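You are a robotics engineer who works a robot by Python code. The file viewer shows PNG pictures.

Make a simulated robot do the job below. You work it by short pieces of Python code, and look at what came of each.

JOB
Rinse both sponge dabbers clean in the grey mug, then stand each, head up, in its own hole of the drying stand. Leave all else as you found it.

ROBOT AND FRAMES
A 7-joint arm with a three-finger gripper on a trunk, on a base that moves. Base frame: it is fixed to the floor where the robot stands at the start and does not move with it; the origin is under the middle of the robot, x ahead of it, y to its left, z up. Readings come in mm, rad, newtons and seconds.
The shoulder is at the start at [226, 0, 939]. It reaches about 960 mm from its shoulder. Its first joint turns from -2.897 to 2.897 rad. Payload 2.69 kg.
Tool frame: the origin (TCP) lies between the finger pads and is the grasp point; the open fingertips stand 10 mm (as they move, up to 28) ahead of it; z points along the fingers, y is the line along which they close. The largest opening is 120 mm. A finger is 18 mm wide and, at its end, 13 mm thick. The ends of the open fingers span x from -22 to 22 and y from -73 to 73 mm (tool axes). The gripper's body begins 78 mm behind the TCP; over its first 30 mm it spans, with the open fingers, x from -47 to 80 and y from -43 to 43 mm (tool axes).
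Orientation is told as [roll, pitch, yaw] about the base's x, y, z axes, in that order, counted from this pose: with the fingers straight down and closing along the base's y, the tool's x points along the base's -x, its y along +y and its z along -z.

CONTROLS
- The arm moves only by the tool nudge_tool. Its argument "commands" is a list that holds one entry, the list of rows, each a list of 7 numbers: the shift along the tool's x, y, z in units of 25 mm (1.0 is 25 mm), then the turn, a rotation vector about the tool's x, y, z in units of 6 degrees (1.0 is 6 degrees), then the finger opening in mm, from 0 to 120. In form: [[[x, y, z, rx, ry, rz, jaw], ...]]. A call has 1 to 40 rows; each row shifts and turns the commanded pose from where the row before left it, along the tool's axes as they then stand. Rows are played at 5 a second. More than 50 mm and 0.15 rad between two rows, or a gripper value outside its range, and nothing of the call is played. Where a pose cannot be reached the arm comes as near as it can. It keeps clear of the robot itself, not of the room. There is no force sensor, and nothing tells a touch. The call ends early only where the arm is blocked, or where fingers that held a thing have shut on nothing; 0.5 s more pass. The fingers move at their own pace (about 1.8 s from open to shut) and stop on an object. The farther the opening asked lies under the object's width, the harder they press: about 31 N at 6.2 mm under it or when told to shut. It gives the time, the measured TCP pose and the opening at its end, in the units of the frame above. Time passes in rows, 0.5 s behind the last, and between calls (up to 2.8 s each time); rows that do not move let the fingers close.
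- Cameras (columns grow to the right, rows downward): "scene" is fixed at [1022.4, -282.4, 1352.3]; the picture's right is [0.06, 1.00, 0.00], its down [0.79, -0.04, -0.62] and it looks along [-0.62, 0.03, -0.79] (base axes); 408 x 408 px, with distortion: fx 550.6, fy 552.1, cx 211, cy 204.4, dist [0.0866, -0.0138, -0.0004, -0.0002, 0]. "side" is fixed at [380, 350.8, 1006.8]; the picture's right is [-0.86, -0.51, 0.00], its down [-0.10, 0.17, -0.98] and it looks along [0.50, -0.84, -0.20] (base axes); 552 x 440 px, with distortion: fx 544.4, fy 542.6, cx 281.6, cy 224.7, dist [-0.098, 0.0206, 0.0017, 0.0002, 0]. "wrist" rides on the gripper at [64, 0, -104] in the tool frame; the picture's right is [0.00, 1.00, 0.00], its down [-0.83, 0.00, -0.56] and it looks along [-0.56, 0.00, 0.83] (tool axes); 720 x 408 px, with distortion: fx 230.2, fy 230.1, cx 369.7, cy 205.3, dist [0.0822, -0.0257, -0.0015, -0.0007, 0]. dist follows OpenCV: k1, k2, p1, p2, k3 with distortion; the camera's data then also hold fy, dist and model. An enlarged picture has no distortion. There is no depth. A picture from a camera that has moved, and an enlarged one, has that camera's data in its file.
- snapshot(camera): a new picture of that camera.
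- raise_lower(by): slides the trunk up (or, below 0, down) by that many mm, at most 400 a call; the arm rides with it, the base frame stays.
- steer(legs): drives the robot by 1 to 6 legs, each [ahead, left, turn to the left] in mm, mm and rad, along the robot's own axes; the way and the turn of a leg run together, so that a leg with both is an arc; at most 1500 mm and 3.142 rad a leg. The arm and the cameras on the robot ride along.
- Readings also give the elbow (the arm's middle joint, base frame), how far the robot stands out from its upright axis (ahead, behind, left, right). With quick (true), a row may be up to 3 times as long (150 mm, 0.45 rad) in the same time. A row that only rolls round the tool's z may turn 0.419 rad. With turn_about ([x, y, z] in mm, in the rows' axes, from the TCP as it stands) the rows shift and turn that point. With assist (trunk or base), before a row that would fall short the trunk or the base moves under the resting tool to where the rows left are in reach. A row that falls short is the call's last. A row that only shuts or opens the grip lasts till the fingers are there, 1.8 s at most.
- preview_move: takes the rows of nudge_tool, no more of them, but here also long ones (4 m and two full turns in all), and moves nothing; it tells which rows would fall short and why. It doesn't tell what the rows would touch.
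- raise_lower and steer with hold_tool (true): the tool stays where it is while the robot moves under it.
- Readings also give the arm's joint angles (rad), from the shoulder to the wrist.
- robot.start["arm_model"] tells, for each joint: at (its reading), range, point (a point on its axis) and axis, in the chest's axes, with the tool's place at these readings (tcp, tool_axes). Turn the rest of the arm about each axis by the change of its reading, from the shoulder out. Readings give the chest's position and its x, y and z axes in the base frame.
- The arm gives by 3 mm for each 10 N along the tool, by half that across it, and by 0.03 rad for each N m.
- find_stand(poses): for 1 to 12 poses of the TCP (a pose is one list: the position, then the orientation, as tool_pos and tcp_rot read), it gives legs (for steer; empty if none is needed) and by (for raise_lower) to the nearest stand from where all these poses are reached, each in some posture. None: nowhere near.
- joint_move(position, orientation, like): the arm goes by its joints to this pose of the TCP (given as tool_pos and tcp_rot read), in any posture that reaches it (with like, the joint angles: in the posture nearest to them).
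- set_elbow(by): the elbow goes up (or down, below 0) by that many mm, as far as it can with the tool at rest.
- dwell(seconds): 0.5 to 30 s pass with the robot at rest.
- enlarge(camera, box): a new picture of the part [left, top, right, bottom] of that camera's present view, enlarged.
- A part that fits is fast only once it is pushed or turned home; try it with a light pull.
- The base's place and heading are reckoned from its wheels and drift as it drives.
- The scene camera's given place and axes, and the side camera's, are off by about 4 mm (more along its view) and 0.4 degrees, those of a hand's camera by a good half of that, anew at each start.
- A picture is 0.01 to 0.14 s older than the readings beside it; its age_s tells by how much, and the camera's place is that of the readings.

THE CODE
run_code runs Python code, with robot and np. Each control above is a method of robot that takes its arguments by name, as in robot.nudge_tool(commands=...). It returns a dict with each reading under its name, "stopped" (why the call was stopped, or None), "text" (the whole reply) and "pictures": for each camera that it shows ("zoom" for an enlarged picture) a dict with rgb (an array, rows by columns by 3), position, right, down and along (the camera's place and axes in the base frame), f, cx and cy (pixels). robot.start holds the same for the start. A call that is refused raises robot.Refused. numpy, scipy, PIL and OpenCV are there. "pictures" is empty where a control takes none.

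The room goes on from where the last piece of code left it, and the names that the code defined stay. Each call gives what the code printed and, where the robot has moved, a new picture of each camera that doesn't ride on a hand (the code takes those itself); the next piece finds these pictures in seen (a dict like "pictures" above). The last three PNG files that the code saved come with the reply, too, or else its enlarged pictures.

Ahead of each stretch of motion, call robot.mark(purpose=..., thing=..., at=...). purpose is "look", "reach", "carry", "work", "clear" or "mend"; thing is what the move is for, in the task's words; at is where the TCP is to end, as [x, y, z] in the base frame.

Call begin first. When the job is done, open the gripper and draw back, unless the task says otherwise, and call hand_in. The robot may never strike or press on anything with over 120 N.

Request:
begin()

```text
The code runs in /workdir/runs/start0.
t: 0.0
tool_pos: [434.4, -376.9, 866.4]
tcp_rot: [0.001, 0.0, -0.001]
finger_gap: 120.2
joint angles: [0.12, 1.597, 1.15, 1.958, 1.379, 1.948, 1.021]
elbow: [576.6, -74.5, 960.4]
trunk travel left (down, up): [-516.0, 98.0]
robot x, y, heading: [2.1, 1.9, -0.0]
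stands out: [644.0, 306.0, 306.0, 458.0]
chest position: [125.5, 1.5, 938.9]
chest axes: [[1.0, 0.0, 0.0], [0.0, 1.0, 0.0], [0.0, 0.0, 1.0]]
at 0 s; pictures: scene, side
```

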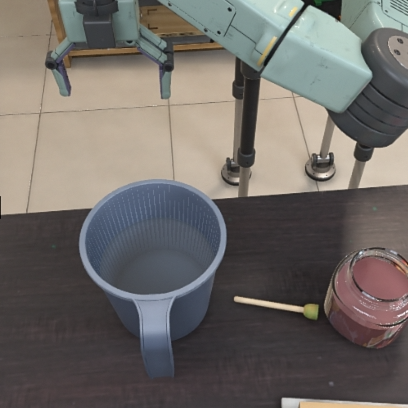

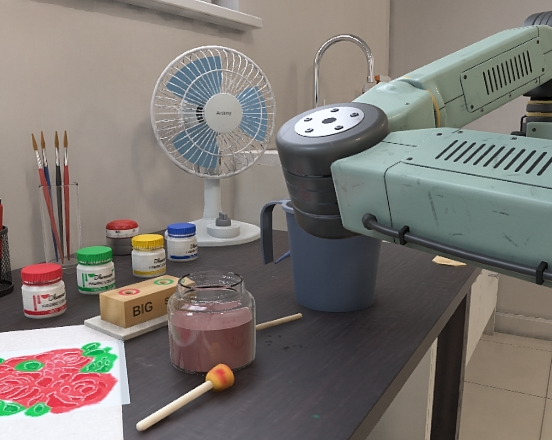

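```python
from PIL import Image
import cv2, json
s=robot.start
print(s.keys())
print(s['text'])
print(s['arm_model'])
for k,p in s['pictures'].items():
    print(k,{a:(b if a!='rgb' else b.shape) for a,b in p.items()})
w=robot.snapshot(camera='wrist')
p=w['pictures']['wrist']
print({a:(b if a!='rgb' else b.shape) for a,b in p.items()})
def sv(p,name,sc=2):
    im=Image.fromarray(np.array(p['rgb']).astype(np.uint8))
    im=im.resize((int(im.width*sc),int(im.height*sc)),Image.LANCZOS); im.save(name)
sv(s['pictures']['scene'],'a.png',2.4);sv(s['pictures']['side'],'b.png',2);sv(p,'c.png',1.5)
```

```text
dict_keys(['stopped', 'text', 't', 'tool_pos', 'tcp_rot', 'finger_gap', 'joint angles', 'elbow', 'trunk travel left (down, up)', 'robot x, y, heading', 'stands out', 'chest position', 'chest axes', 'pictures', 'arm_model'])
t: 0.0
tool_pos: [434.4, -376.9, 866.4]
tcp_rot: [0.001, 0.0, -0.001]
finger_gap: 120.2
joint angles: [0.12, 1.597, 1.15, 1.958, 1.379, 1.948, 1.021]
elbow: [576.6, -74.5, 960.4]
trunk travel left (down, up): [-516.0, 98.0]
robot x, y, heading: [2.1, 1.9, -0.0]
stands out: [644.0, 306.0, 306.0, 458.0]
chest position: [125.5, 1.5, 938.9]
chest axes: [[1.0, 0.0, 0.0], [0.0, 1.0, 0.0], [0.0, 0.0, 1.0]]
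{'at': [0.12008, 1.59698, 1.15035, 1.95756, 1.37794, 1.94779, 1.02137], 'range': [[-2.86234, 2.86234], [-1.15192, 2.16421], [-2.56563, 2.56563], [0.03491, 2.56563], [-2.86234, 2.86234], [-2.00713, 2.00713], [-3.00197, 3.00197]], 'point': [[100.0, 0.0, 100.0], [100.0, 0.0, 0.0], [207.2, -12.9, 2.8], [453.1, -75.0, 23.8], [428.0, -182.3, 72.5], [309.1, -376.5, 162.6], [309.1, -376.5, 92.6]], 'axis': [[0.0, 0.0, -1.0], [-0.1198, -0.9928, 0.0], [0.9925, -0.1197, 0.0261], [-0.0252, -0.4081, -0.9126], [-0.4855, -0.793, 0.3681], [0.8529, -0.5221, 0.0], [0.0, 0.0, -1.0]], 'slides': [False, False, False, False, False, False, False], 'tcp': [309.1, -376.5, -72.8], 'tool_axes': [[-1.0, -0.0001, 0.0], [-0.0001, 1.0, 0.0], [0.0, 0.0, -1.0]]}
scene {'position': array([1022.4, -282.4, 1352.3]), 'right': array([0.0566, 0.9984, 0.    ]), 'down': array([ 0.7857, -0.0445, -0.617 ]), 'along': array([-0.616 ,  0.0349, -0.787 ]), 'f': 550.6, 'cx': 211.0, 'cy': 204.4, 'fy': 552.1, 'dist': array([ 0.0866, -0.0138, -0.0004, -0.0002,  0.    ]), 'model': 'radial', 'age_s': 0.113, 'rgb': (408, 408, 3)}
wrist {'position': array([ 371.7, -376.5,  969.8]), 'right': array([-5.e-03,  1.e+00,  8.e-04]), 'down': array([0.8311, 0.0037, 0.556 ]), 'along': array([ 0.556 ,  0.0034, -0.8312]), 'f': 230.2, 'cx': 369.7, 'cy': 205.3, 'fy': 230.1, 'dist': array([ 0.0822, -0.0257, -0.0015, -0.0007,  0.    ]), 'model': 'radial', 'age_s': 0.05, 'rgb': (408, 720, 3)}
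side {'position': array([ 380. ,  350.8, 1006.8]), 'right': array([-0.8579, -0.5138,  0.    ]), 'down': array([-0.1003,  0.1675, -0.9808]), 'along': array([ 0.5039, -0.8414, -0.1952]), 'f': 544.4, 'cx': 281.6, 'cy': 224.7, 'fy': 542.6, 'dist': array([-0.098 ,  0.0206,  0.0017,  0.0002,  0.    ]), 'model': 'radial', 'age_s': 0.119, 'rgb': (440, 552, 3)}
{'position': array([ 371.7, -376.5,  969.8]), 'right': array([-5.e-03,  1.e+00,  8.e-04]), 'down': array([0.8311, 0.0037, 0.556 ]), 'along': array([ 0.556 ,  0.0034, -0.8312]), 'f': 230.2, 'cx': 369.7, 'cy': 205.3, 'fy': 230.1, 'dist': array([ 0.0822, -0.0257, -0.0015, -0.0007,  0.    ]), 'model': 'radial', 'age_s': 0.05, 'rgb': (408, 720, 3)}
at 0 s; pictures: a.png, b.png, c.png
```

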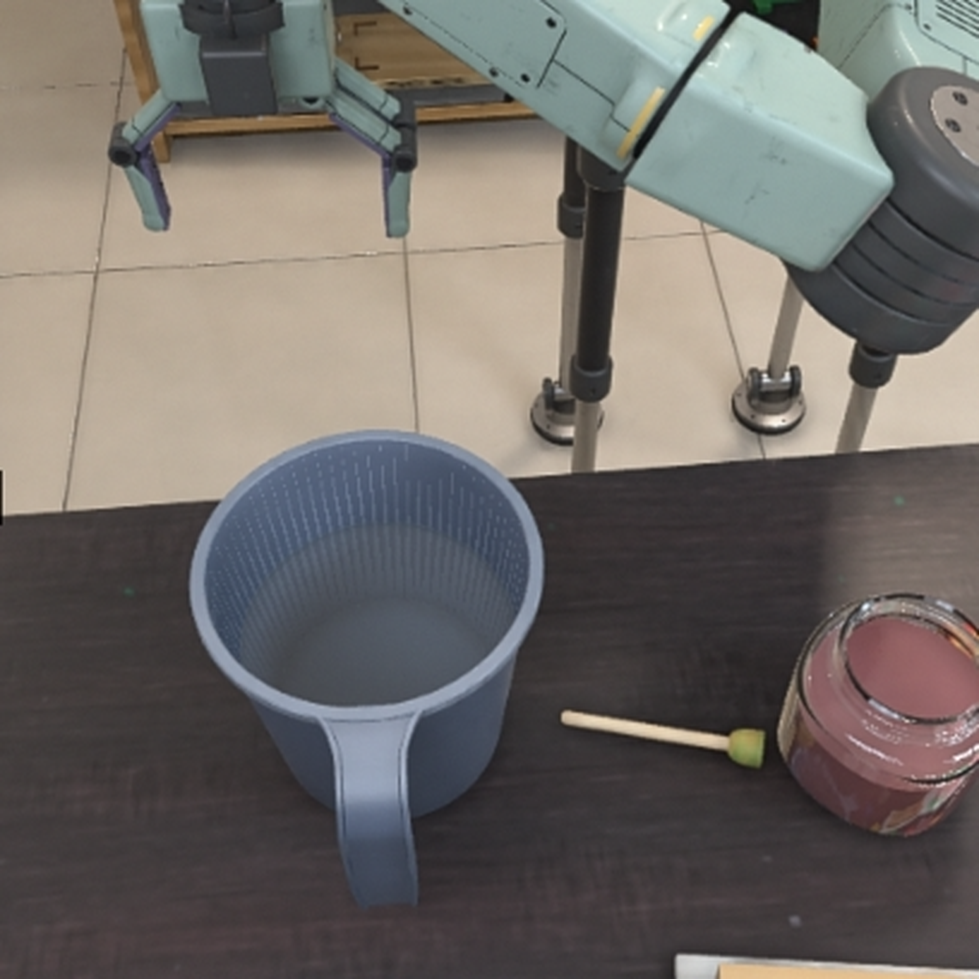

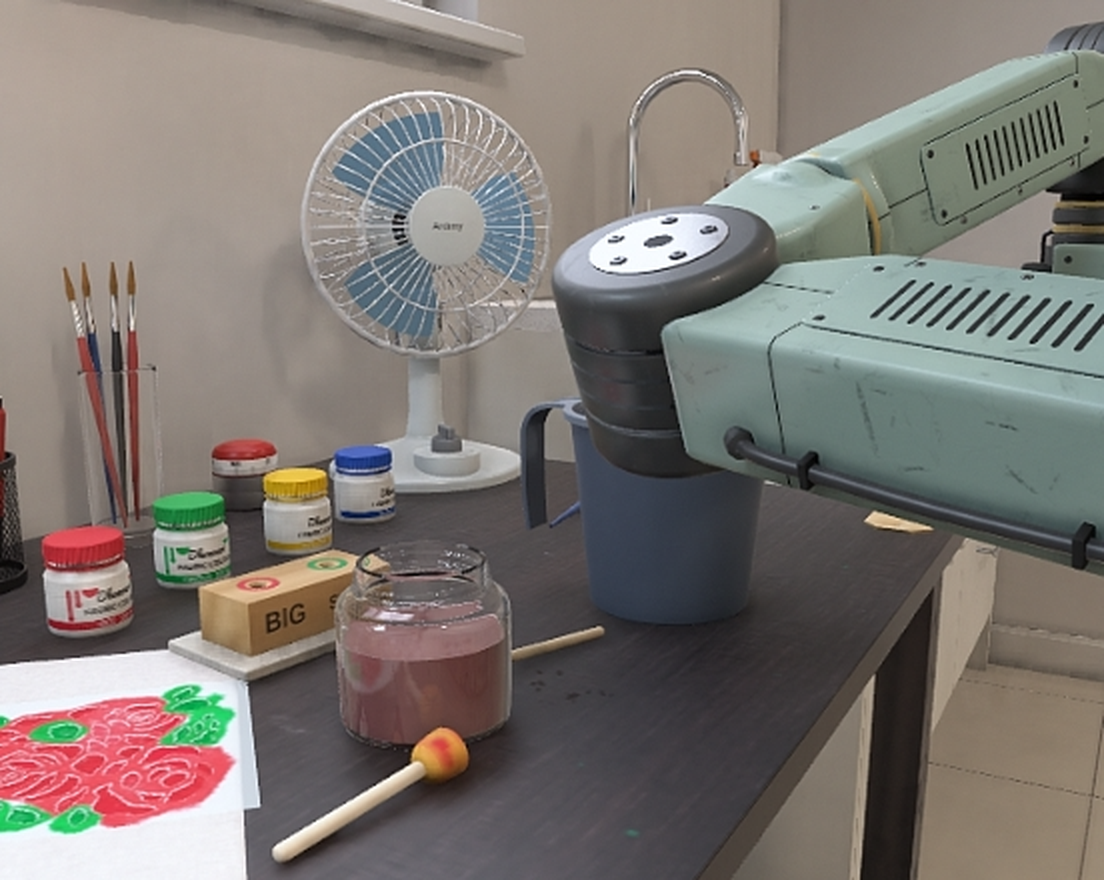

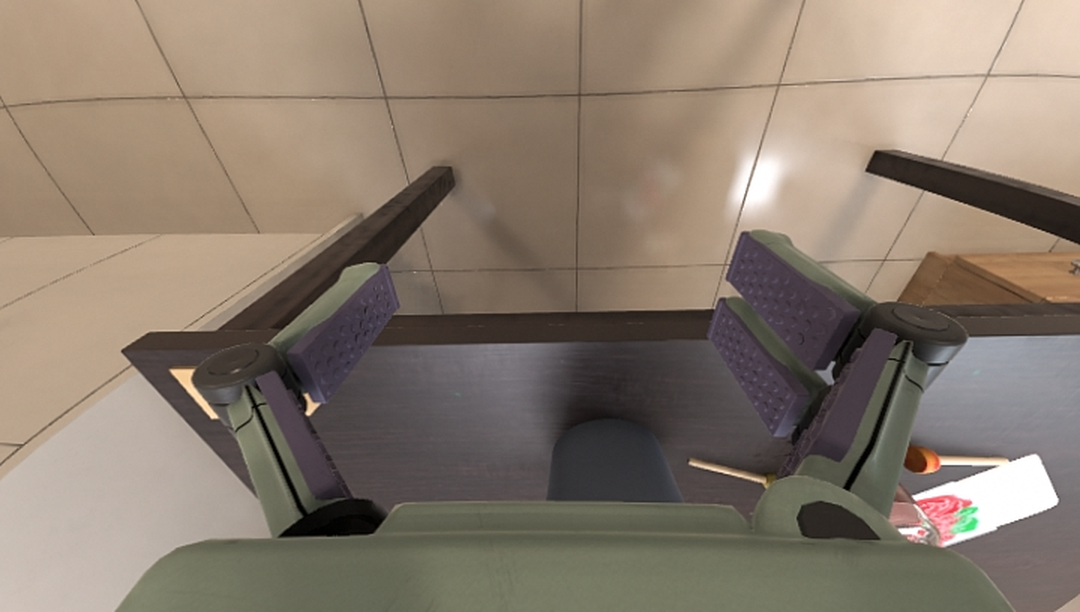

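```python
S0=s['pictures']; W0=p
def enl(cam,box,name=None,sc=1):
    r=robot.enlarge(camera=cam,box=box)
    z=r['pictures']['zoom']
    if name: sv(z,name,sc)
    return z
z1=enl('side',[75,250,215,350],'a.png')
z2=enl('side',[120,345,250,440],'b.png')
z3=enl('scene',[220,270,340,350],'c.png')
for z in (z1,z2,z3): print({a:(b if a!='rgb' else b.shape) for a,b in z.items()})
```

```text
{'position': array([ 380. ,  350.8, 1006.8]), 'right': array([-0.8579, -0.5138,  0.    ]), 'down': array([-0.1003,  0.1675, -0.9808]), 'along': array([ 0.5039, -0.8414, -0.1952]), 'f': 2088.8, 'cx': 807.8, 'cy': -72.9, 'age_s': 0.119, 'rgb': (443, 552, 3)}
{'position': array([ 380. ,  350.8, 1006.8]), 'right': array([-0.8579, -0.5138,  0.    ]), 'down': array([-0.1003,  0.1675, -0.9808]), 'along': array([ 0.5039, -0.8414, -0.1952]), 'f': 2249.0, 'cx': 682.8, 'cy': -484.9, 'age_s': 0.119, 'rgb': (443, 552, 3)}
{'position': array([1022.4, -282.4, 1352.3]), 'right': array([0.0566, 0.9984, 0.    ]), 'down': array([ 0.7857, -0.0445, -0.617 ]), 'along': array([-0.616 ,  0.0349, -0.787 ]), 'f': 1882.2, 'cx': -30.7, 'cy': -154.1, 'age_s': 0.113, 'rgb': (408, 408, 3)}
at 0 s; pictures: a.png, b.png, c.png
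```

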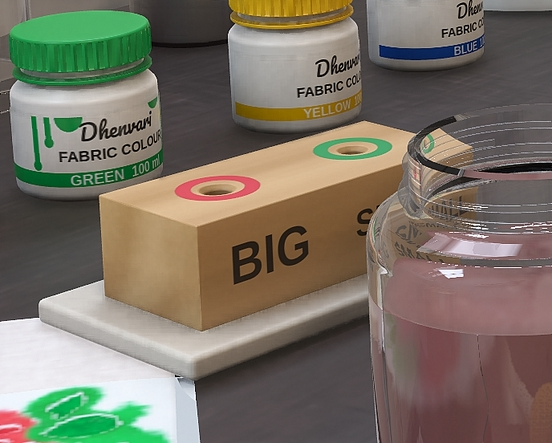

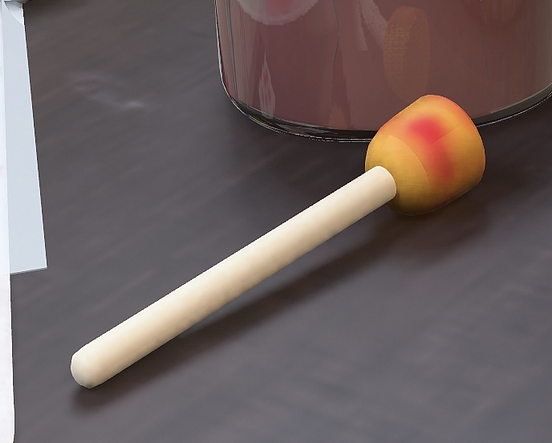

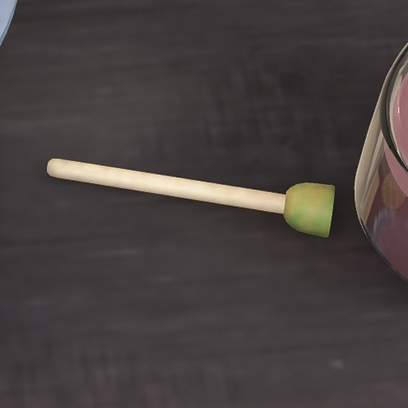

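```python
from scipy.spatial.transform import Rotation as Rot
np.set_printoptions(precision=3,suppress=True,linewidth=150)
def ray(p,u,v):
    fy=p.get('fy',p['f'])
    if 'dist' in p and p['dist'] is not None:
        K=np.array([[p['f'],0,p['cx']],[0,fy,p['cy']],[0,0,1.]])
        x,y=cv2.undistortPointsIter(np.array([[[u,v]]],float),K,np.array(p['dist']),None,None,(3,100,1e-10))[0,0] if hasattr(cv2,'undistortPointsIter') else cv2.undistortPoints(np.array([[[u,v]]],float),K,np.array(p['dist']))[0,0]
    else: x,y=(u-p['cx'])/p['f'],(v-p['cy'])/fy
    d=np.array(p['along'])+x*np.array(p['right'])+y*np.array(p['down'])
    return np.array(p['position'],float),d/np.linalg.norm(d)
def proj(p,X):
    X=np.atleast_2d(np.array(X,float))-p['position']
    z=X@p['along'];x=X@p['right']/z;y=X@p['down']/z
    if 'dist' in p and p['dist'] is not None:
        k1,k2,p1,p2,k3=p['dist'];r2=x*x+y*y;c=1+k1*r2+k2*r2**2+k3*r2**3
        x,y=x*c+2*p1*x*y+p2*(r2+2*x*x),y*c+p1*(r2+2*y*y)+2*p2*x*y
    return np.stack([p['f']*x+p['cx'],p.get('fy',p['f'])*y+p['cy']],1)
def onz(p,u,v,z):
    o,d=ray(p,u,v);return o+d*(z-o[2])/d[2]
def tri(*obs):
    A=np.zeros((3,3));b=np.zeros(3);rs=[ray(*o) for o in obs]
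    for o,d in rs:
        M=np.eye(3)-np.outer(d,d);A+=M;b+=M@o
    X=np.linalg.solve(A,b)
    return X,[round(float(np.linalg.norm(np.cross(X-o,d))),2) for o,d in rs]
z4=enl('side',[240,280,330,350],'a.png',1.5)
z5=enl('scene',[60,160,290,390],'b.png',2)
z6=enl('wrist',[440,270,720,380],'c.png',1.5)
for z in (z4,z5,z6): print({a:(b if a!='rgb' else b.shape) for a,b in z.items()})
```

```text
{'position': array([ 380. ,  350.8, 1006.8]), 'right': array([-0.858, -0.514,  0.   ]), 'down': array([-0.1  ,  0.168, -0.981]), 'along': array([ 0.504, -0.841, -0.195]), 'f': 3322.1, 'cx': 254.9, 'cy': -333.3, 'age_s': 0.119, 'rgb': (443, 552, 3)}
{'position': array([1022.4, -282.4, 1352.3]), 'right': array([0.057, 0.998, 0.   ]), 'down': array([ 0.786, -0.044, -0.617]), 'along': array([-0.616,  0.035, -0.787]), 'f': 982.0, 'cx': 267.3, 'cy': 79.8, 'age_s': 0.113, 'rgb': (408, 408, 3)}
{'position': array([ 371.7, -376.5,  969.8]), 'right': array([-0.005,  1.   ,  0.001]), 'down': array([0.831, 0.004, 0.556]), 'along': array([ 0.556,  0.003, -0.831]), 'f': 605.7, 'cx': -178.4, 'cy': -100.9, 'age_s': 0.05, 'rgb': (411, 720, 3)}
at 0 s; pictures: a.png, b.png, c.png
```

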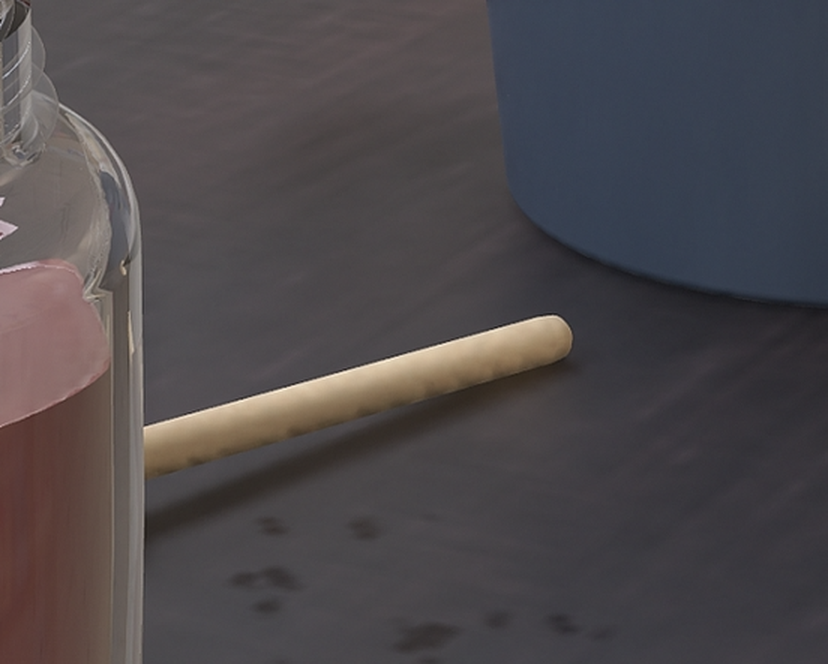

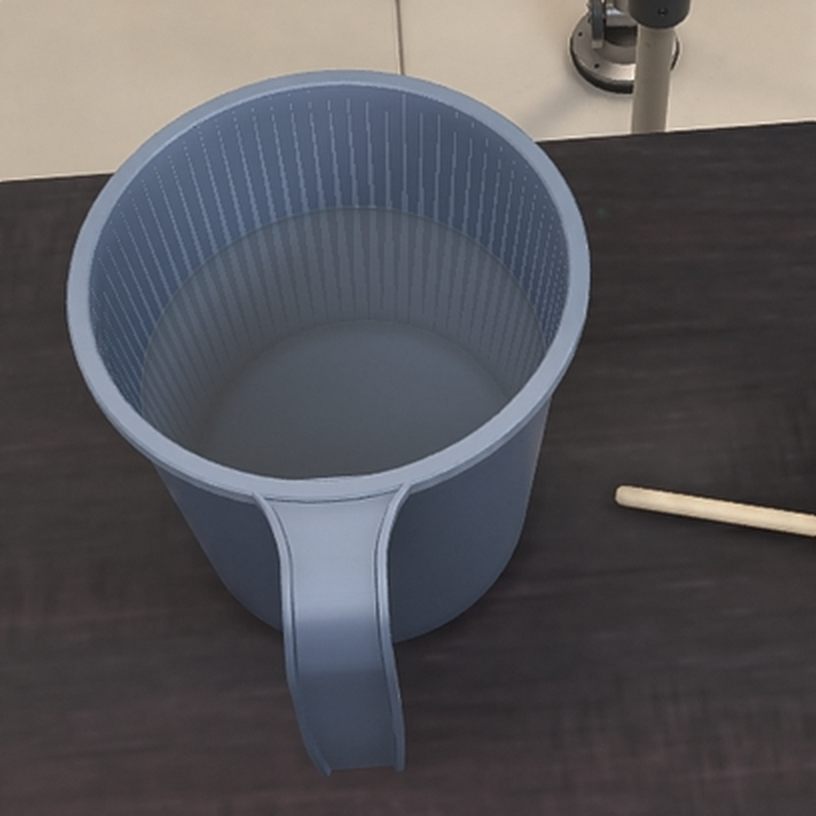

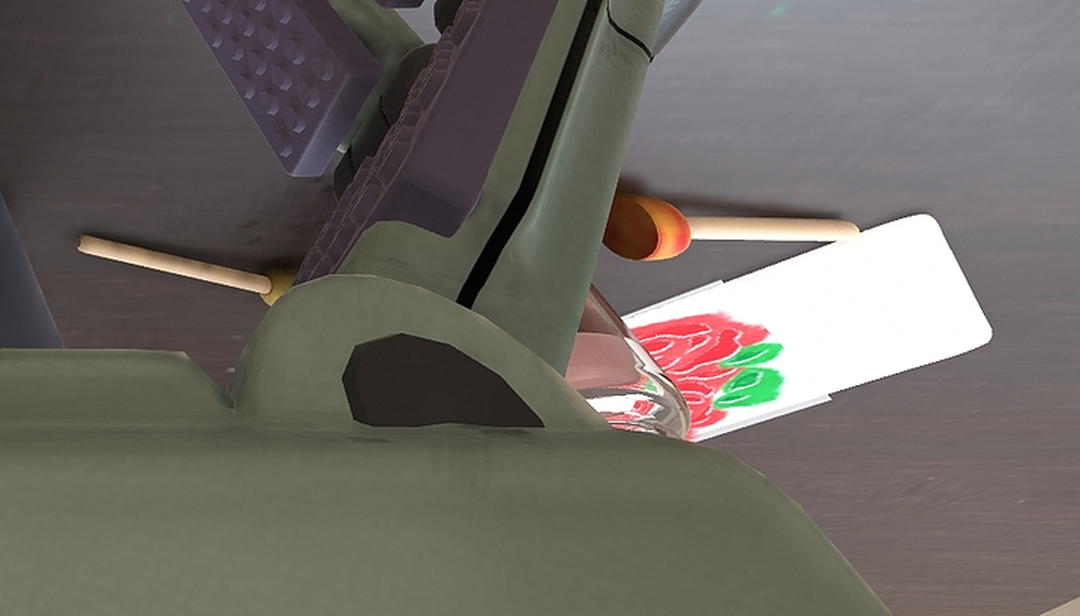

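```python
print('small end',tri((z4,568/1.5,335/1.5),(z3,48,167.5)), tri((z4,568/1.5,335/1.5),(z3,48,167.5),(z6,81/1.5,243/1.5)))
print('small neck',tri((z3,286,203.5),(z6,268/1.5,285/1.5)))
print('big end',tri((z2,79,371),(z6,858/1.5,231/1.5)))
print('big head',tri((z2,425,155),(z6,650/1.5,228/1.5)))
print('green spot',tri((S0['side'],632/2,833/2),(S0['scene'],899/2.4,500/2.4),(z6,778/1.5,10/1.5)))
```

```text
small end (array([ 700.755, -236.027,  753.399]), [0.07, 0.07]) (array([ 701.617, -235.965,  755.012]), [1.81, 0.23, 1.82])
small neck (array([ 723.918, -155.892,  761.383]), [0.59, 0.59])
big end (array([690.628,  66.383, 755.863]), [2.14, 2.14])
big head (array([677.739, -29.079, 763.389]), [2.1, 2.1])
green spot (array([575.376, -33.57 , 752.397]), [2.78, 2.43, 3.2])
at 0 s; pictures: none, as the robot has not moved
```

```python
ZT=750
# stand
for n,(u,v) in dict(plate_front=(190,380),plate_left=(40,322)).items(): print(n,onz(z1,u,v,ZT))
for zb in (756,757,758):
    b=onz(z1,201,331,zb); print('block corner bottom',b, onz(z1,105,294,zb))
    # top
    o,d=ray(z1,198,227); t=np.linalg.norm(b[:2]-o[:2])/np.linalg.norm(d[:2]); top=o+t*d; print('top',top)
    zt=top[2]
    for n,(u,v) in dict(c2=(98,193),c3=(363,122),big=(218,187),small=(352.5,149)).items(): print('  ',n,onz(z1,u,v,zt))
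# mug
from scipy.optimize import least_squares
def circ(P):
    P=np.array(P)[:,:2];A=np.c_[2*P,np.ones(len(P))];c=np.linalg.lstsq(A,(P**2).sum(1),rcond=None)[0];r=np.sqrt(c[2]+c[0]**2+c[1]**2)
    return c[:2],r,np.std(np.linalg.norm(P-c[:2],axis=1))
rim=[(67,305),(112,175),(220,93),(345,69),(450,88),(537,143),(590,275),(552,395),(450,475),(250,499),(150,457),(85,375)]
for z in (870,880,890,900,910): print(z,circ([onz(z5,u/2,v/2,z) for u,v in rim]))
base=[(597,608),(620,618),(670,625),(720,620),(748,605)]
print([onz(S0['side'],u/2,v/2,ZT) for u,v in base])
print(circ([onz(z5,u/2,v/2,ZT) for u,v in [(225,585),(250,610),(282,630),(400,641),(450,620),(490,585),(518,540)]]))
wl=[(143,385),(170,305),(230,243),(300,213),(360,206),(430,218),(490,255),(543,330)]
for z in (800,810,820,830,840): print('water',z,circ([onz(z5,u/2,v/2,z) for u,v in wl]))
z7=enl('side',[240,180,400,330],'a.png',1.5)
z8=enl('side',[150,260,270,385],'b.png',1.5)
z9=enl('scene',[270,240,408,408],'c.png',2)
```

```text
plate_front [843.338 -60.42  750.   ]
plate_left [919.934 -68.088 750.   ]
block corner bottom [858.155 -79.146 756.   ] [908.882 -85.382 756.   ]
top [857.511 -79.861 789.958]
   c2 [910.263 -86.525 789.958]
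   c3 [ 892.183 -190.979  789.958]
   big [ 881.48  -110.913  789.958]
   small [ 872.679 -164.599  789.958]
block corner bottom [856.248 -77.432 757.   ] [906.774 -83.643 757.   ]
top [855.607 -78.144 790.823]
   c2 [908.149 -84.781 790.823]
   c3 [ 890.141 -188.819  790.823]
   big [ 879.481 -109.072  790.823]
   small [ 870.715 -162.544  790.823]
block corner bottom [854.341 -75.718 758.   ] [904.665 -81.903 758.   ]
top [853.703 -76.426 791.688]
   c2 [906.034 -83.037 791.688]
   c3 [ 888.099 -186.659  791.688]
   big [ 877.481 -107.231  791.688]
   small [ 868.75  -160.489  791.688]
870 (array([ 682.927, -324.225]), np.float64(78.55161867728846), np.float64(0.5640300643685716))
880 (array([ 689.965, -323.358]), np.float64(76.92293075116154), np.float64(0.5523354746035329))
890 (array([ 697.004, -322.491]), np.float64(75.2942428250314), np.float64(0.5406408848384873))
900 (array([ 704.043, -321.624]), np.float64(73.66555489889583), np.float64(0.5289462950734176))
910 (array([ 711.081, -320.757]), np.float64(72.03686697276649), np.float64(0.5172517053083635))
[array([ 730.654, -280.585,  750.   ]), array([ 707.372, -270.94 ,  750.   ]), array([ 672.263, -275.976,  750.   ]), array([ 647.189, -301.832,  750.   ]), array([ 642.06 , -340.059,  750.   ])]
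(array([ 693.26 , -322.568]), np.float64(55.88881793936793), np.float64(0.1615437953765307))
water 800 (array([ 673.635, -324.997]), np.float64(66.26514351621412), np.float64(0.4446328970042898))
water 810 (array([ 679.95 , -324.225]), np.float64(65.06534008481454), np.float64(0.43658232852693546))
water 820 (array([ 686.265, -323.454]), np.float64(63.865536653413955), np.float64(0.4285317600496119))
water 830 (array([ 692.579, -322.683]), np.float64(62.665733222009436), np.float64(0.42048119157224995))
water 840 (array([ 698.894, -321.912]), np.float64(61.46592979061636), np.float64(0.41243062309488154))
at 0 s; pictures: a.png, b.png, c.png
```

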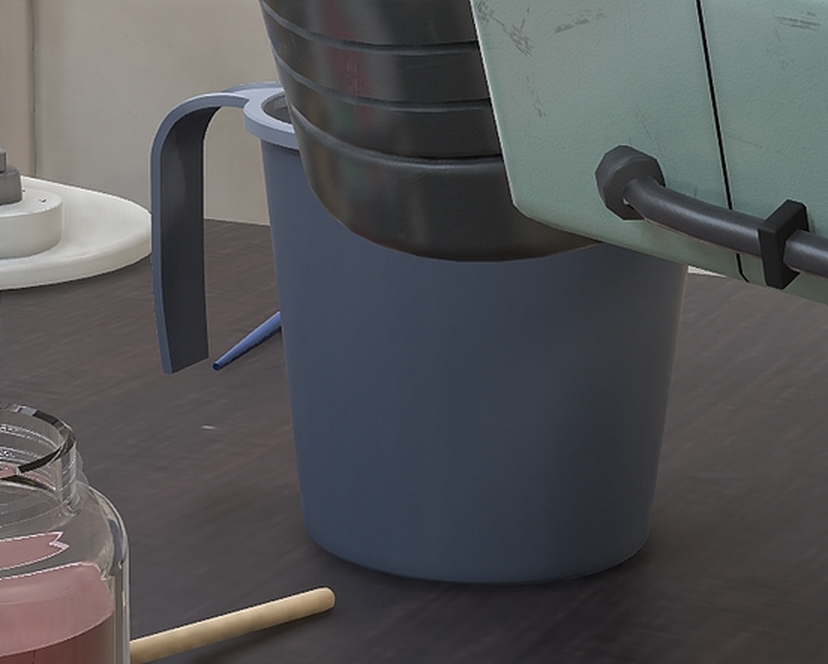

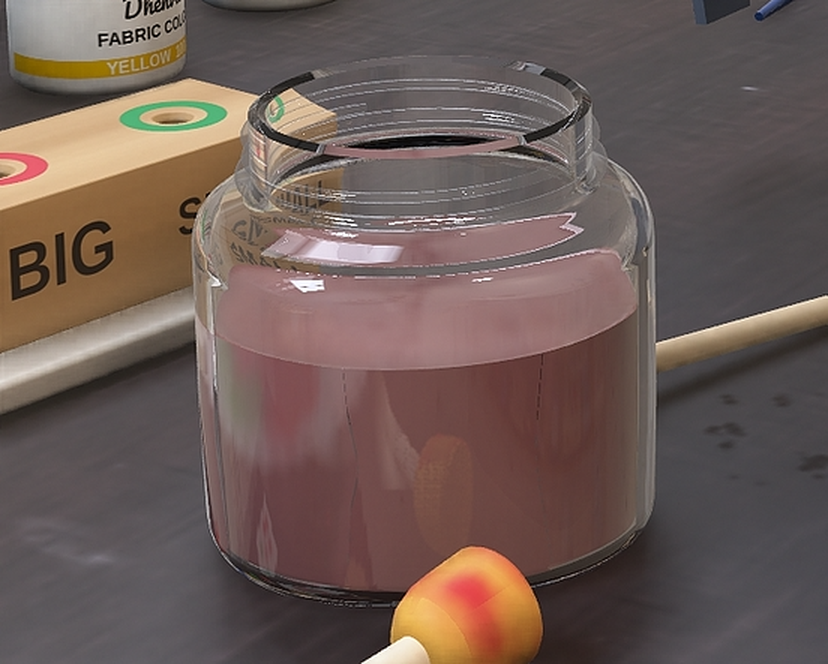

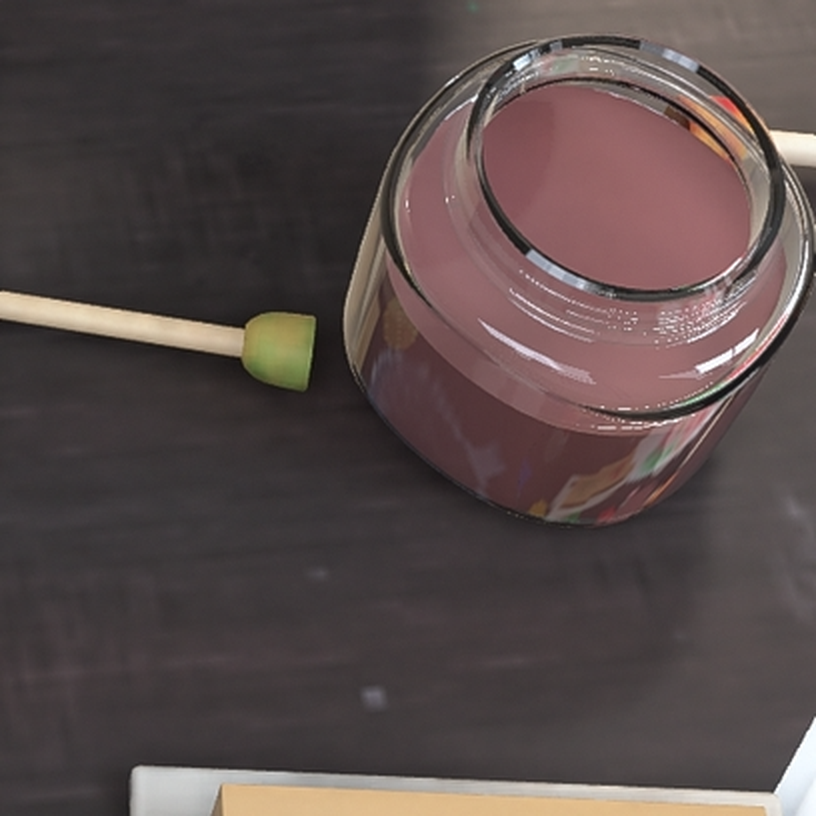

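```python
jr=[(466,135),(490,80),(540,43),(600,35),(690,55),(760,115),(786,190),(760,260),(700,295),(650,300),(560,280),(490,210)]
jr2=[(247,112),(300,72),(420,56),(540,66),(592,102),(540,146),(420,160),(300,150)]
for z in (830,835,840,845,850): print(z,circ([onz(z9,u/2,v/2,z) for u,v in jr]),circ([onz(z8,u/1.5,v/1.5,z) for u,v in jr2]))
print('plate corner scene',onz(z9,132/2,766/2,756),onz(z9,778/2,793/2,756),'block',onz(z9,222/2,785/2,790),onz(z9,766/2,808/2,790))
print('block corner',tri((z9,766/2,808/2),(z1,198,227)))
sd=S0['side']
for n,(u,v) in dict(red=(90,625),green=(192,578),yellow=(298,546),blue=(364,514),tin=(245,502),glass=(122,528),pen=(0,580),fan=(440,475),cloth1=(247,682),cloth2=(245,875),cloth3=(0,665),edge1=(680,878),edge2=(955,540)).items(): print(n,onz(sd,u/2,v/2,ZT))
print('big end',onz(z2,79,371,754.5),'neck',onz(z2,384,183,761),'tip',onz(z2,455,138,763))
print('small',onz(z3,47,167.5,753.5),onz(z3,286,203.5,759),onz(z3,331,210.5,760))
za=enl('scene',[30,0,190,110],'a.png',2.2)
zb=enl('side',[440,0,552,150],'b.png',1.5)
zc=enl('wrist',[100,120,660,408],'c.png',1.5)
```

```text
830 (array([719.216, -78.328]), np.float64(34.706067109112865), np.float64(0.387404404130426)) (array([ 742.512, -102.501]), np.float64(37.26451752574824), np.float64(1.0513732176873791))
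835 (array([722.118, -80.282]), np.float64(34.373824460176515), np.float64(0.3836957653774048)) (array([732.26 , -89.681]), np.float64(36.21065673598726), np.float64(1.021639812209711))
840 (array([725.021, -82.236]), np.float64(34.04158181121702), np.float64(0.3799871266243567)) (array([722.008, -76.862]), np.float64(35.156795946238184), np.float64(0.9919064067320018))
845 (array([727.923, -84.189]), np.float64(33.709339162267554), np.float64(0.37627848787135204)) (array([711.756, -64.042]), np.float64(34.10293515649164), np.float64(0.9621730012542016))
850 (array([730.826, -86.143]), np.float64(33.377096513327906), np.float64(0.3725698491183651)) (array([701.504, -51.222]), np.float64(33.04907436674148), np.float64(0.9324395957762959))
plate corner scene [ 821.645 -195.463  756.   ] [835.477 -55.514 756.   ] block [ 838.033 -182.423  790.   ] [849.007 -71.767 790.   ]
block corner (array([850.023, -73.058, 793.373]), [0.04, 0.04])
red [1004.688  -70.743  750.   ]
green [1027.263 -178.087  750.   ]
yellow [1020.055 -284.916  750.   ]
blue [1043.364 -395.195  750.   ]
tin [1174.61  -369.699  750.   ]
glass [1197.155 -242.741  750.   ]
pen [1150.147  -94.135  750.   ]
fan [1084.184 -565.676  750.   ]
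cloth1 [842.486 -61.095 750.   ]
cloth2 [694.466  79.724 750.   ]
cloth3 [990.95    4.346 750.   ]
edge1 [541.701 -11.713 750.   ]
edge2 [ 548.842 -586.674  750.   ]
big end [688.929  66.877 754.5  ] neck [677.145 -14.708 761.   ] tip [674.02  -37.194 763.   ]
small [ 700.721 -236.43   753.5  ] [ 722.411 -154.822  759.   ] [ 726.468 -139.871  760.   ]
at 0 s; pictures: a.png, b.png, c.png
```

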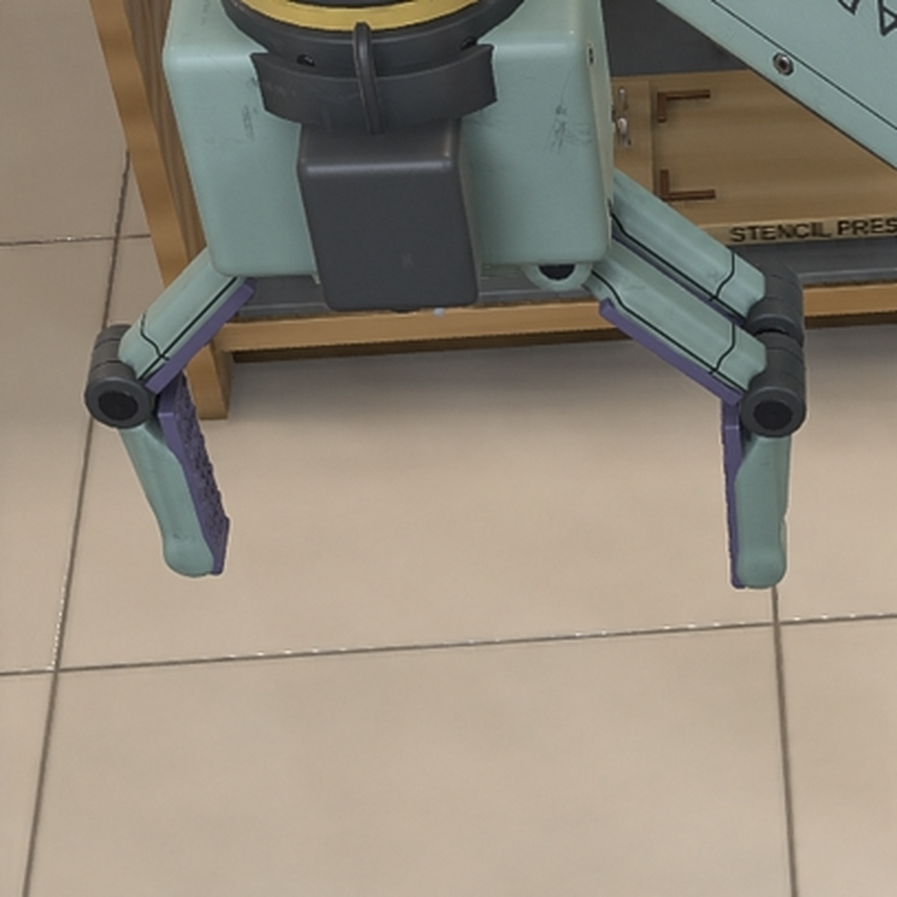

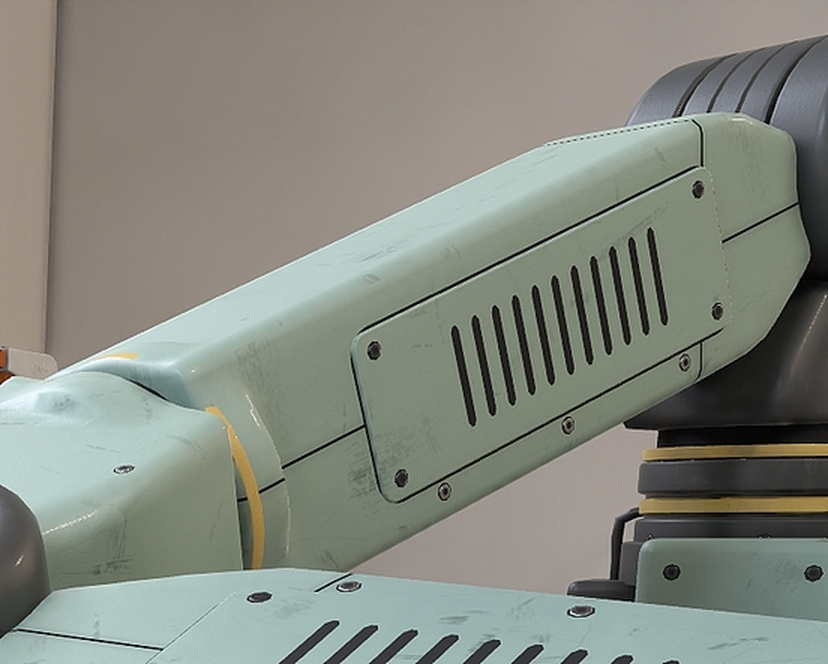

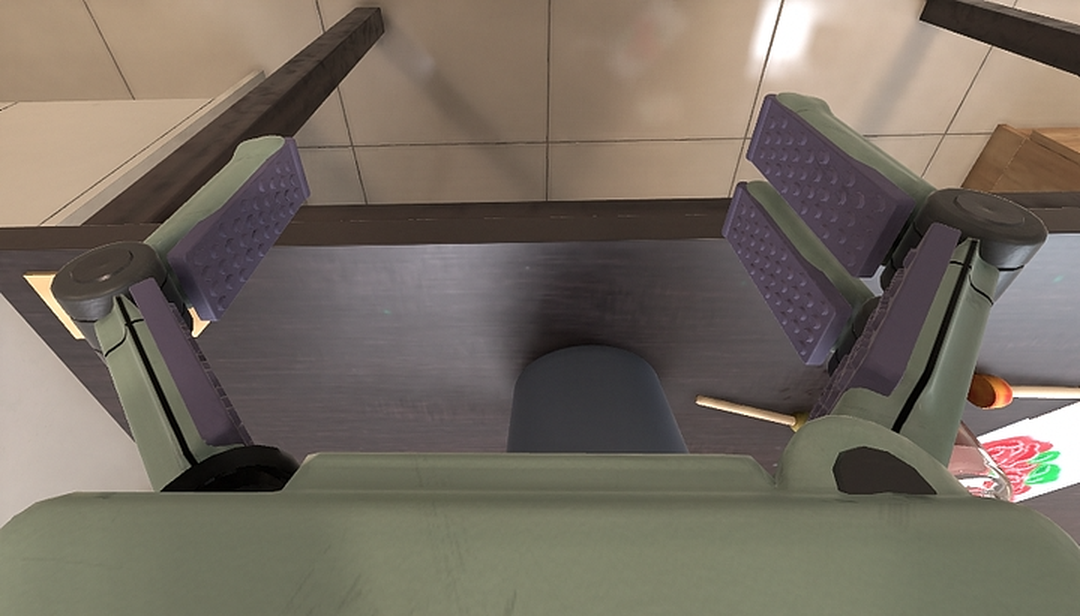

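```python
AM=s['arm_model']; q0=np.array(AM['at']); PT=np.array(AM['point']); AX=np.array(AM['axis']); AX/=np.linalg.norm(AX,axis=1)[:,None]; RG=np.array(AM['range'])
R0=np.array([[-1,0,0],[0,1,0],[0,0,-1.]])
chest=np.array(s['chest position'])
def fk(q):
    R=np.eye(3);t=np.zeros(3);ps=[];ax=[]
    for i in range(7):
        ps.append(R@PT[i]+t+chest);ax.append(R@AX[i])
        Ri=Rot.from_rotvec(AX[i]*(q[i]-q0[i])).as_matrix()
        t=t+R@(PT[i]-Ri@PT[i]);R=R@Ri
    return R@np.array(AM['tcp'])+t+chest,R@R0,np.array(ps),np.array(ax)
def ik(q,p,R,n=30):
    q=np.array(q,float)
    for _ in range(n):
        pp,RR,ps,ax=fk(q)
        e=np.r_[(p-pp)/300,Rot.from_matrix(R@RR.T).as_rotvec()]
        if np.linalg.norm(e)<1e-4:break
        J=np.r_[np.cross(ax,pp-ps).T/300,ax.T]
        q+=J.T@np.linalg.solve(J@J.T+1e-4*np.eye(6),e)
    return q
def Rof(rpy): return Rot.from_euler('xyz',rpy).as_matrix()@R0
def rpy(R): return Rot.from_matrix(R@R0.T).as_euler('xyz')
def pose(r): return np.array(r['tool_pos'],float),Rof(r['tcp_rot'])
def Rz(a): return Rot.from_euler('z',a,degrees=True).as_matrix()
def Ry(a): return Rot.from_euler('y',a,degrees=True).as_matrix()
def Rx(a): return Rot.from_euler('x',a,degrees=True).as_matrix()
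# az: azimuth of tool x when upright; tilt>0: tool x (camera side) dips
def ori(az,tilt): return Rz(az-180)@R0@Ry(-tilt)
print(ori(75,45))
def rows_from(start,poses,jaws):
    p,R=start;rows=[]
    if np.isscalar(jaws): jaws=[jaws]*len(poses)
    for (p2,R2),j in zip(poses,jaws):
        rows.append([*(R.T@(p2-p)/25),*(Rot.from_matrix(R.T@R2).as_rotvec()/np.radians(6)),j]);p,R=p2,R2
    return [[float(x) for x in r] for r in rows]
def sim(q,poses,every=4):
    for i,(p,R) in enumerate(poses):
        q=ik(q,p,R)
        if every and (i%every==0 or i==len(poses)-1):
            ps=fk(q)[2]; print(i,q,'elb',ps[3].round(),'wr',ps[5].round(),'LIM' if ((q<RG[:,0])|(q>RG[:,1])).any() else '')
    return q
cur=pose(s)
for azend in (75,435):
    P=[(cur[0]+(np.array([711,-190,930])-cur[0])*t,ori(180+(azend-180)*t,3*t)) for t in np.linspace(0,1,33)[1:]]
    P+=[(np.array([711,-197,z]),ori(75,3)) for z in (890,850,810,777)]
    qq=sim(q0,P,6)
    print(robot.preview_move(commands=[rows_from(cur,P,30)])['text'])
```

```text
[[ 0.183  0.966 -0.183]
 [ 0.683 -0.259 -0.683]
 [-0.707  0.    -0.707]]
0 [0.105 1.593 1.142 1.953 1.381 1.959 1.099] elb [580. -68. 962.] wr [ 443. -371. 1104.] 
6 [-0.01   1.562  1.085  1.943  1.403  2.025  1.575] elb [586. -26. 952.] wr [ 492. -335. 1116.] LIM
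12 [-0.111  1.536  1.032  1.903  1.437  2.08   2.072] elb [587.  11. 944.] wr [ 543. -298. 1128.] LIM
18 [-0.195  1.521  0.988  1.83   1.48   2.12   2.587] elb [585.  42. 940.] wr [ 595. -259. 1139.] LIM
24 [-0.26   1.525  0.957  1.718  1.525  2.144  3.115] elb [581.  66. 943.] wr [ 649. -221. 1151.] LIM
30 [-0.302  1.551  0.943  1.563  1.57   2.154  3.654] elb [578.  81. 953.] wr [ 705. -184. 1163.] LIM
35 [-0.391  1.309  1.13   1.7    1.766  1.986  3.764] elb [563. 106. 860.] wr [ 714. -185. 1012.] LIM
would fall short: row 24, 25, 26, 27, 28, 29, 30, 31, 32, 36 (row 24: joint 6, 7 at its end (1 is at the shoulder); short by 4.0 mm and 0.017 rad; another posture of the arm reaches the last pose; with assist the robot looks for a place from which the rows are in reach)
0 [0.099 1.606 1.151 1.953 1.373 1.945 0.906] elb [580. -66. 966.] wr [ 443. -371. 1104.] 
6 [-0.049  1.661  1.16   1.932  1.332  1.929  0.225] elb [584. -13. 985.] wr [ 493. -338. 1116.] 
12 [-0.183  1.724  1.185  1.872  1.289  1.905 -0.432] elb [ 579.   34. 1007.] wr [ 548. -306. 1128.] 
18 [-0.301  1.791  1.224  1.782  1.243  1.868 -1.071] elb [ 568.   73. 1029.] wr [ 605. -269. 1139.] 
24 [-0.4    1.861  1.278  1.673  1.2    1.814 -1.703] elb [ 554.  104. 1052.] wr [ 660. -228. 1151.] 
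30 [-0.472  1.936  1.349  1.554  1.164  1.749 -2.34 ] elb [ 538.  123. 1075.] wr [ 707. -185. 1163.] 
35 [-0.496  1.764  1.554  1.7    1.347  1.52  -2.513] elb [ 553.  139. 1008.] wr [ 714. -185. 1012.] 
every row is in reach
at 0 s; pictures: scene, side
```

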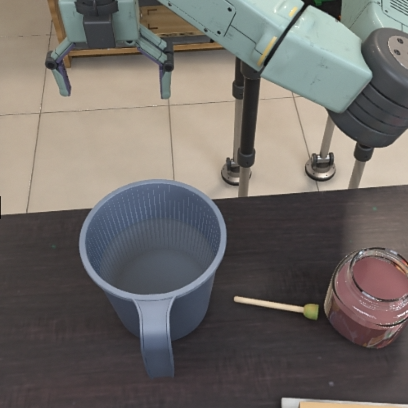

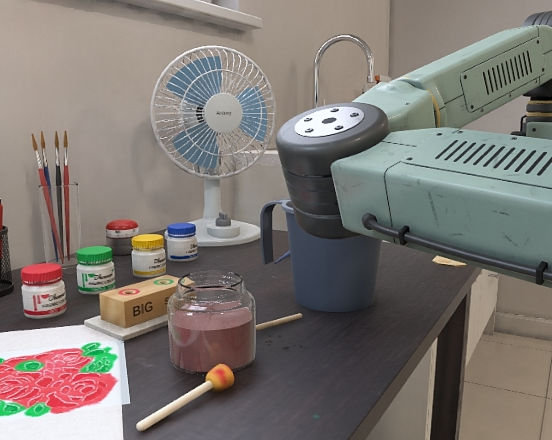

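```python
from scipy.interpolate import PchipInterpolator, CubicSpline
def timed(fn,vmax=40,wmax=0.14,ramp=3,nmin=2):
    ts=np.linspace(0,1,801);Ps=[fn(t) for t in ts]
    ds=[max(np.linalg.norm(b[0]-a[0])/vmax,Rot.from_matrix(a[1].T@b[1]).magnitude()/wmax,1e-9) for a,b in zip(Ps[:-1],Ps[1:])]
    S=np.r_[0,np.cumsum(ds)];n=nmin
    while True:
        k=np.arange(n);v=np.minimum(1,np.minimum(k+.7,n-k-.3)/ramp)
        if v.sum()>=S[-1]:break
        n+=1
    return [fn(t) for t in np.interp(np.cumsum(v)/v.sum()*S[-1],S,ts)]
def keypath(K,ts=None,off=np.zeros(3),**kw):
    # rows: x,y,z,az,tilt of tool point off
    K=np.array(K,float)
    if ts is None:
        d=np.diff(K,axis=0);ts=np.r_[0,np.cumsum(np.maximum(np.linalg.norm(d[:,:3],axis=1)/40,np.linalg.norm(d[:,3:5],axis=1)/8))];ts/=ts[-1]
    f=PchipInterpolator(ts,K)
    def fn(t):
        k=f(t);R=ori(k[3],k[4])
        if len(k)>5:R=R@Rz(k[5])
        return k[:3]-R@off,R
    return timed(fn,**kw)
P1=keypath([[*cur[0],180,0],[570,-250,925,310,1.5],[700,-193,905,425,3],[712,-193,835,435,3]])
print(len(P1));q=sim(q0,P1,8)
G=np.array([0,0,21.])
print('pick');q=sim(q,keypath([[712,-193,835,435,3],[711,-197,777,435,3]]),9)
print('rinse');q=sim(q,keypath([[711,-197,756,435,3],[711,-200,900,435,10],[695,-320,940,435,45],[690,-337,853,435,45]],off=G),5)
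print('stand');P=keypath([[690,-337,853,435,45],[695,-320,960,435,45],[865,-156,900,275,-83],[865,-156,818,275,-83]],off=G);q=sim(q,P,4)
print('big');P=keypath([[865,-156,818,275,-83],[860,-100,850,275,-83],[690,24,850,262,0],[685,24,756,262,0]],off=G);q=sim(q,P,4)
print('rinse');P=keypath([[685,24,756,262,0],[670,10,880,262,0],[700,-322,950,175,45],[710,-322,853,175,45]],off=G);q=sim(q,P,4)
print('stand');P=keypath([[710,-322,853,175,45],[700,-322,950,175,45],[873,-103,950,275,-85],[873,-103,818,275,-85]],off=G);q=sim(q,P,4)
```

```text
36
0 [0.117 1.601 1.149 1.954 1.375 1.948 0.994] elb [579. -73. 964.] wr [ 436. -375. 1103.] 
8 [-0.113  1.699  1.106  1.961  1.259  1.953  0.157] elb [ 582.   10. 1001.] wr [ 494. -311. 1141.] 
16 [-0.32   1.806  1.149  1.878  1.187  1.904 -0.666] elb [ 565.   80. 1037.] wr [ 565. -260. 1160.] 
24 [-0.459  1.893  1.264  1.748  1.148  1.803 -1.475] elb [ 544.  121. 1063.] wr [ 640. -215. 1157.] 
32 [-0.502  1.96   1.432  1.603  1.136  1.651 -2.325] elb [ 533.  130. 1080.] wr [ 707. -182. 1135.] 
35 [-0.505  1.896  1.531  1.657  1.211  1.54  -2.468] elb [ 541.  136. 1055.] wr [ 715. -181. 1070.] 
pick
0 [-0.504  1.886  1.543  1.665  1.222  1.528 -2.473] elb [ 542.  136. 1051.] wr [ 715. -182. 1062.] 
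3 [-0.496  1.828  1.611  1.7    1.289  1.458 -2.497] elb [ 549.  136. 1029.] wr [ 714. -185. 1012.] 
rinse
0 [-0.499  1.839  1.598  1.695  1.276  1.47  -2.492] elb [ 547.  137. 1033.] wr [ 714. -184. 1021.] 
5 [-0.539  1.901  1.332  1.526  1.019  1.574 -2.403] elb [ 533.  146. 1064.] wr [ 730. -142. 1160.] 
10 [-0.487  1.632  1.306  1.6    0.993  1.226 -2.418] elb [559. 139. 970.] wr [ 738. -160. 1066.] 
12 [-0.495  1.59   1.347  1.63   1.029  1.187 -2.405] elb [558. 142. 954.] wr [ 737. -162. 1034.] 
stand
0 [-0.495  1.602  1.335  1.623  1.018  1.198 -2.409] elb [558. 142. 958.] wr [ 737. -161. 1043.] 
4 [-0.441  1.754  1.217  1.399  0.895  1.469 -2.317] elb [ 558.  122. 1017.] wr [ 763. -143. 1153.] 
8 [-0.209  1.889  1.321  1.03   1.019  1.872 -1.821] elb [ 564.   38. 1060.] wr [ 801. -199. 1196.] 
12 [-0.175  1.968  1.394  1.079  1.248  1.91  -1.375] elb [ 556.   25. 1084.] wr [ 770. -238. 1210.] 
16 [-0.369  1.98   1.347  1.434  1.453  1.689 -1.062] elb [ 543.   87. 1089.] wr [ 710. -216. 1194.] 
20 [-0.645  1.842  1.242  1.765  1.655  1.344 -0.73 ] elb [ 520.  182. 1046.] wr [ 673. -130. 1149.] 
24 [-0.829  1.521  1.167  1.83   1.617  0.999 -0.115] elb [493. 245. 935.] wr [ 700.  -14. 1078.] 
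28 [-0.741  1.197  0.992  1.494  1.137  1.082  0.798] elb [498. 211. 825.] wr [795.  78. 984.] 
32 [-0.642  1.034  0.942  1.224  0.991  1.261  1.204] elb [499. 170. 773.] wr [843.  98. 858.] 
33 [-0.642  1.023  0.946  1.217  0.994  1.263  1.22 ] elb [497. 169. 769.] wr [843.  98. 849.] 
big
0 [-0.651  1.03   0.942  1.216  0.989  1.275  1.216] elb [497. 172. 771.] wr [843. 105. 854.] 
4 [-0.825  1.172  0.972  1.281  1.024  1.482  1.109] elb [477. 231. 817.] wr [816. 190. 938.] 
8 [-0.923  1.409  1.091  1.475  1.177  1.67   0.965] elb [466. 268. 897.] wr [ 775.  154. 1048.] 
12 [-0.958  1.628  1.196  1.73   1.319  1.824  0.841] elb [459. 276. 972.] wr [ 717.   58. 1103.] 
16 [-1.005  1.575  1.358  1.932  1.49   1.768  0.775] elb [448. 287. 948.] wr [ 685.   24. 1021.] 
17 [-1.008  1.564  1.373  1.938  1.506  1.758  0.775] elb [447. 288. 943.] wr [ 685.   24. 1012.] 
rinse
0 [-1.007  1.575  1.357  1.937  1.489  1.769  0.772] elb [447. 287. 948.] wr [ 684.   24. 1021.] 
4 [-0.919  1.76   1.159  1.844  1.274  1.918  0.731] elb [ 464.  261. 1021.] wr [ 670.   -8. 1149.] 
8 [-0.587  1.915  1.217  1.807  1.369  1.973  0.969] elb [ 523.  160. 1072.] wr [ 635. -170. 1172.] 
12 [-0.362  1.996  1.284  1.846  1.577  1.902  1.255] elb [ 540.   84. 1097.] wr [ 568. -270. 1162.] 
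16 [-0.266  2.008  1.333  1.934  1.852  1.675  1.534] elb [ 546.   53. 1099.] wr [ 518. -306. 1133.] 
20 [-0.255  1.897  1.515  2.019  2.033  1.578  1.435] elb [ 564.   53. 1056.] wr [ 529. -306. 1034.] 
stand
0 [-0.257  1.908  1.497  2.015  2.016  1.585  1.445] elb [ 562.   54. 1060.] wr [ 528. -306. 1043.] 
4 [-0.241  2.     1.331  1.798  1.75   1.715  1.574] elb [ 548.   45. 1096.] wr [ 556. -312. 1154.] 
8 [-0.179  1.942  1.315  1.338  1.471  1.891  1.595] elb [ 559.   27. 1078.] wr [ 694. -285. 1201.] 
12 [-0.164  1.858  1.256  0.908  1.272  1.997  1.543] elb [ 569.   24. 1051.] wr [ 823. -186. 1200.] 
16 [-0.257  1.739  1.123  0.69   1.084  1.961  1.391] elb [ 574.   60. 1014.] wr [ 893.  -44. 1151.] 
20 [-0.49   1.503  0.959  0.881  0.921  1.689  1.171] elb [557. 146. 935.] wr [ 890.   87. 1063.] 
24 [-0.664  1.191  0.871  1.148  0.884  1.346  1.132] elb [512. 191. 826.] wr [851. 151. 947.] 
28 [-0.67   1.046  0.918  1.102  0.927  1.364  1.3  ] elb [496. 180. 777.] wr [851. 151. 840.]
at 0 s; pictures: none, as the robot has not moved
```

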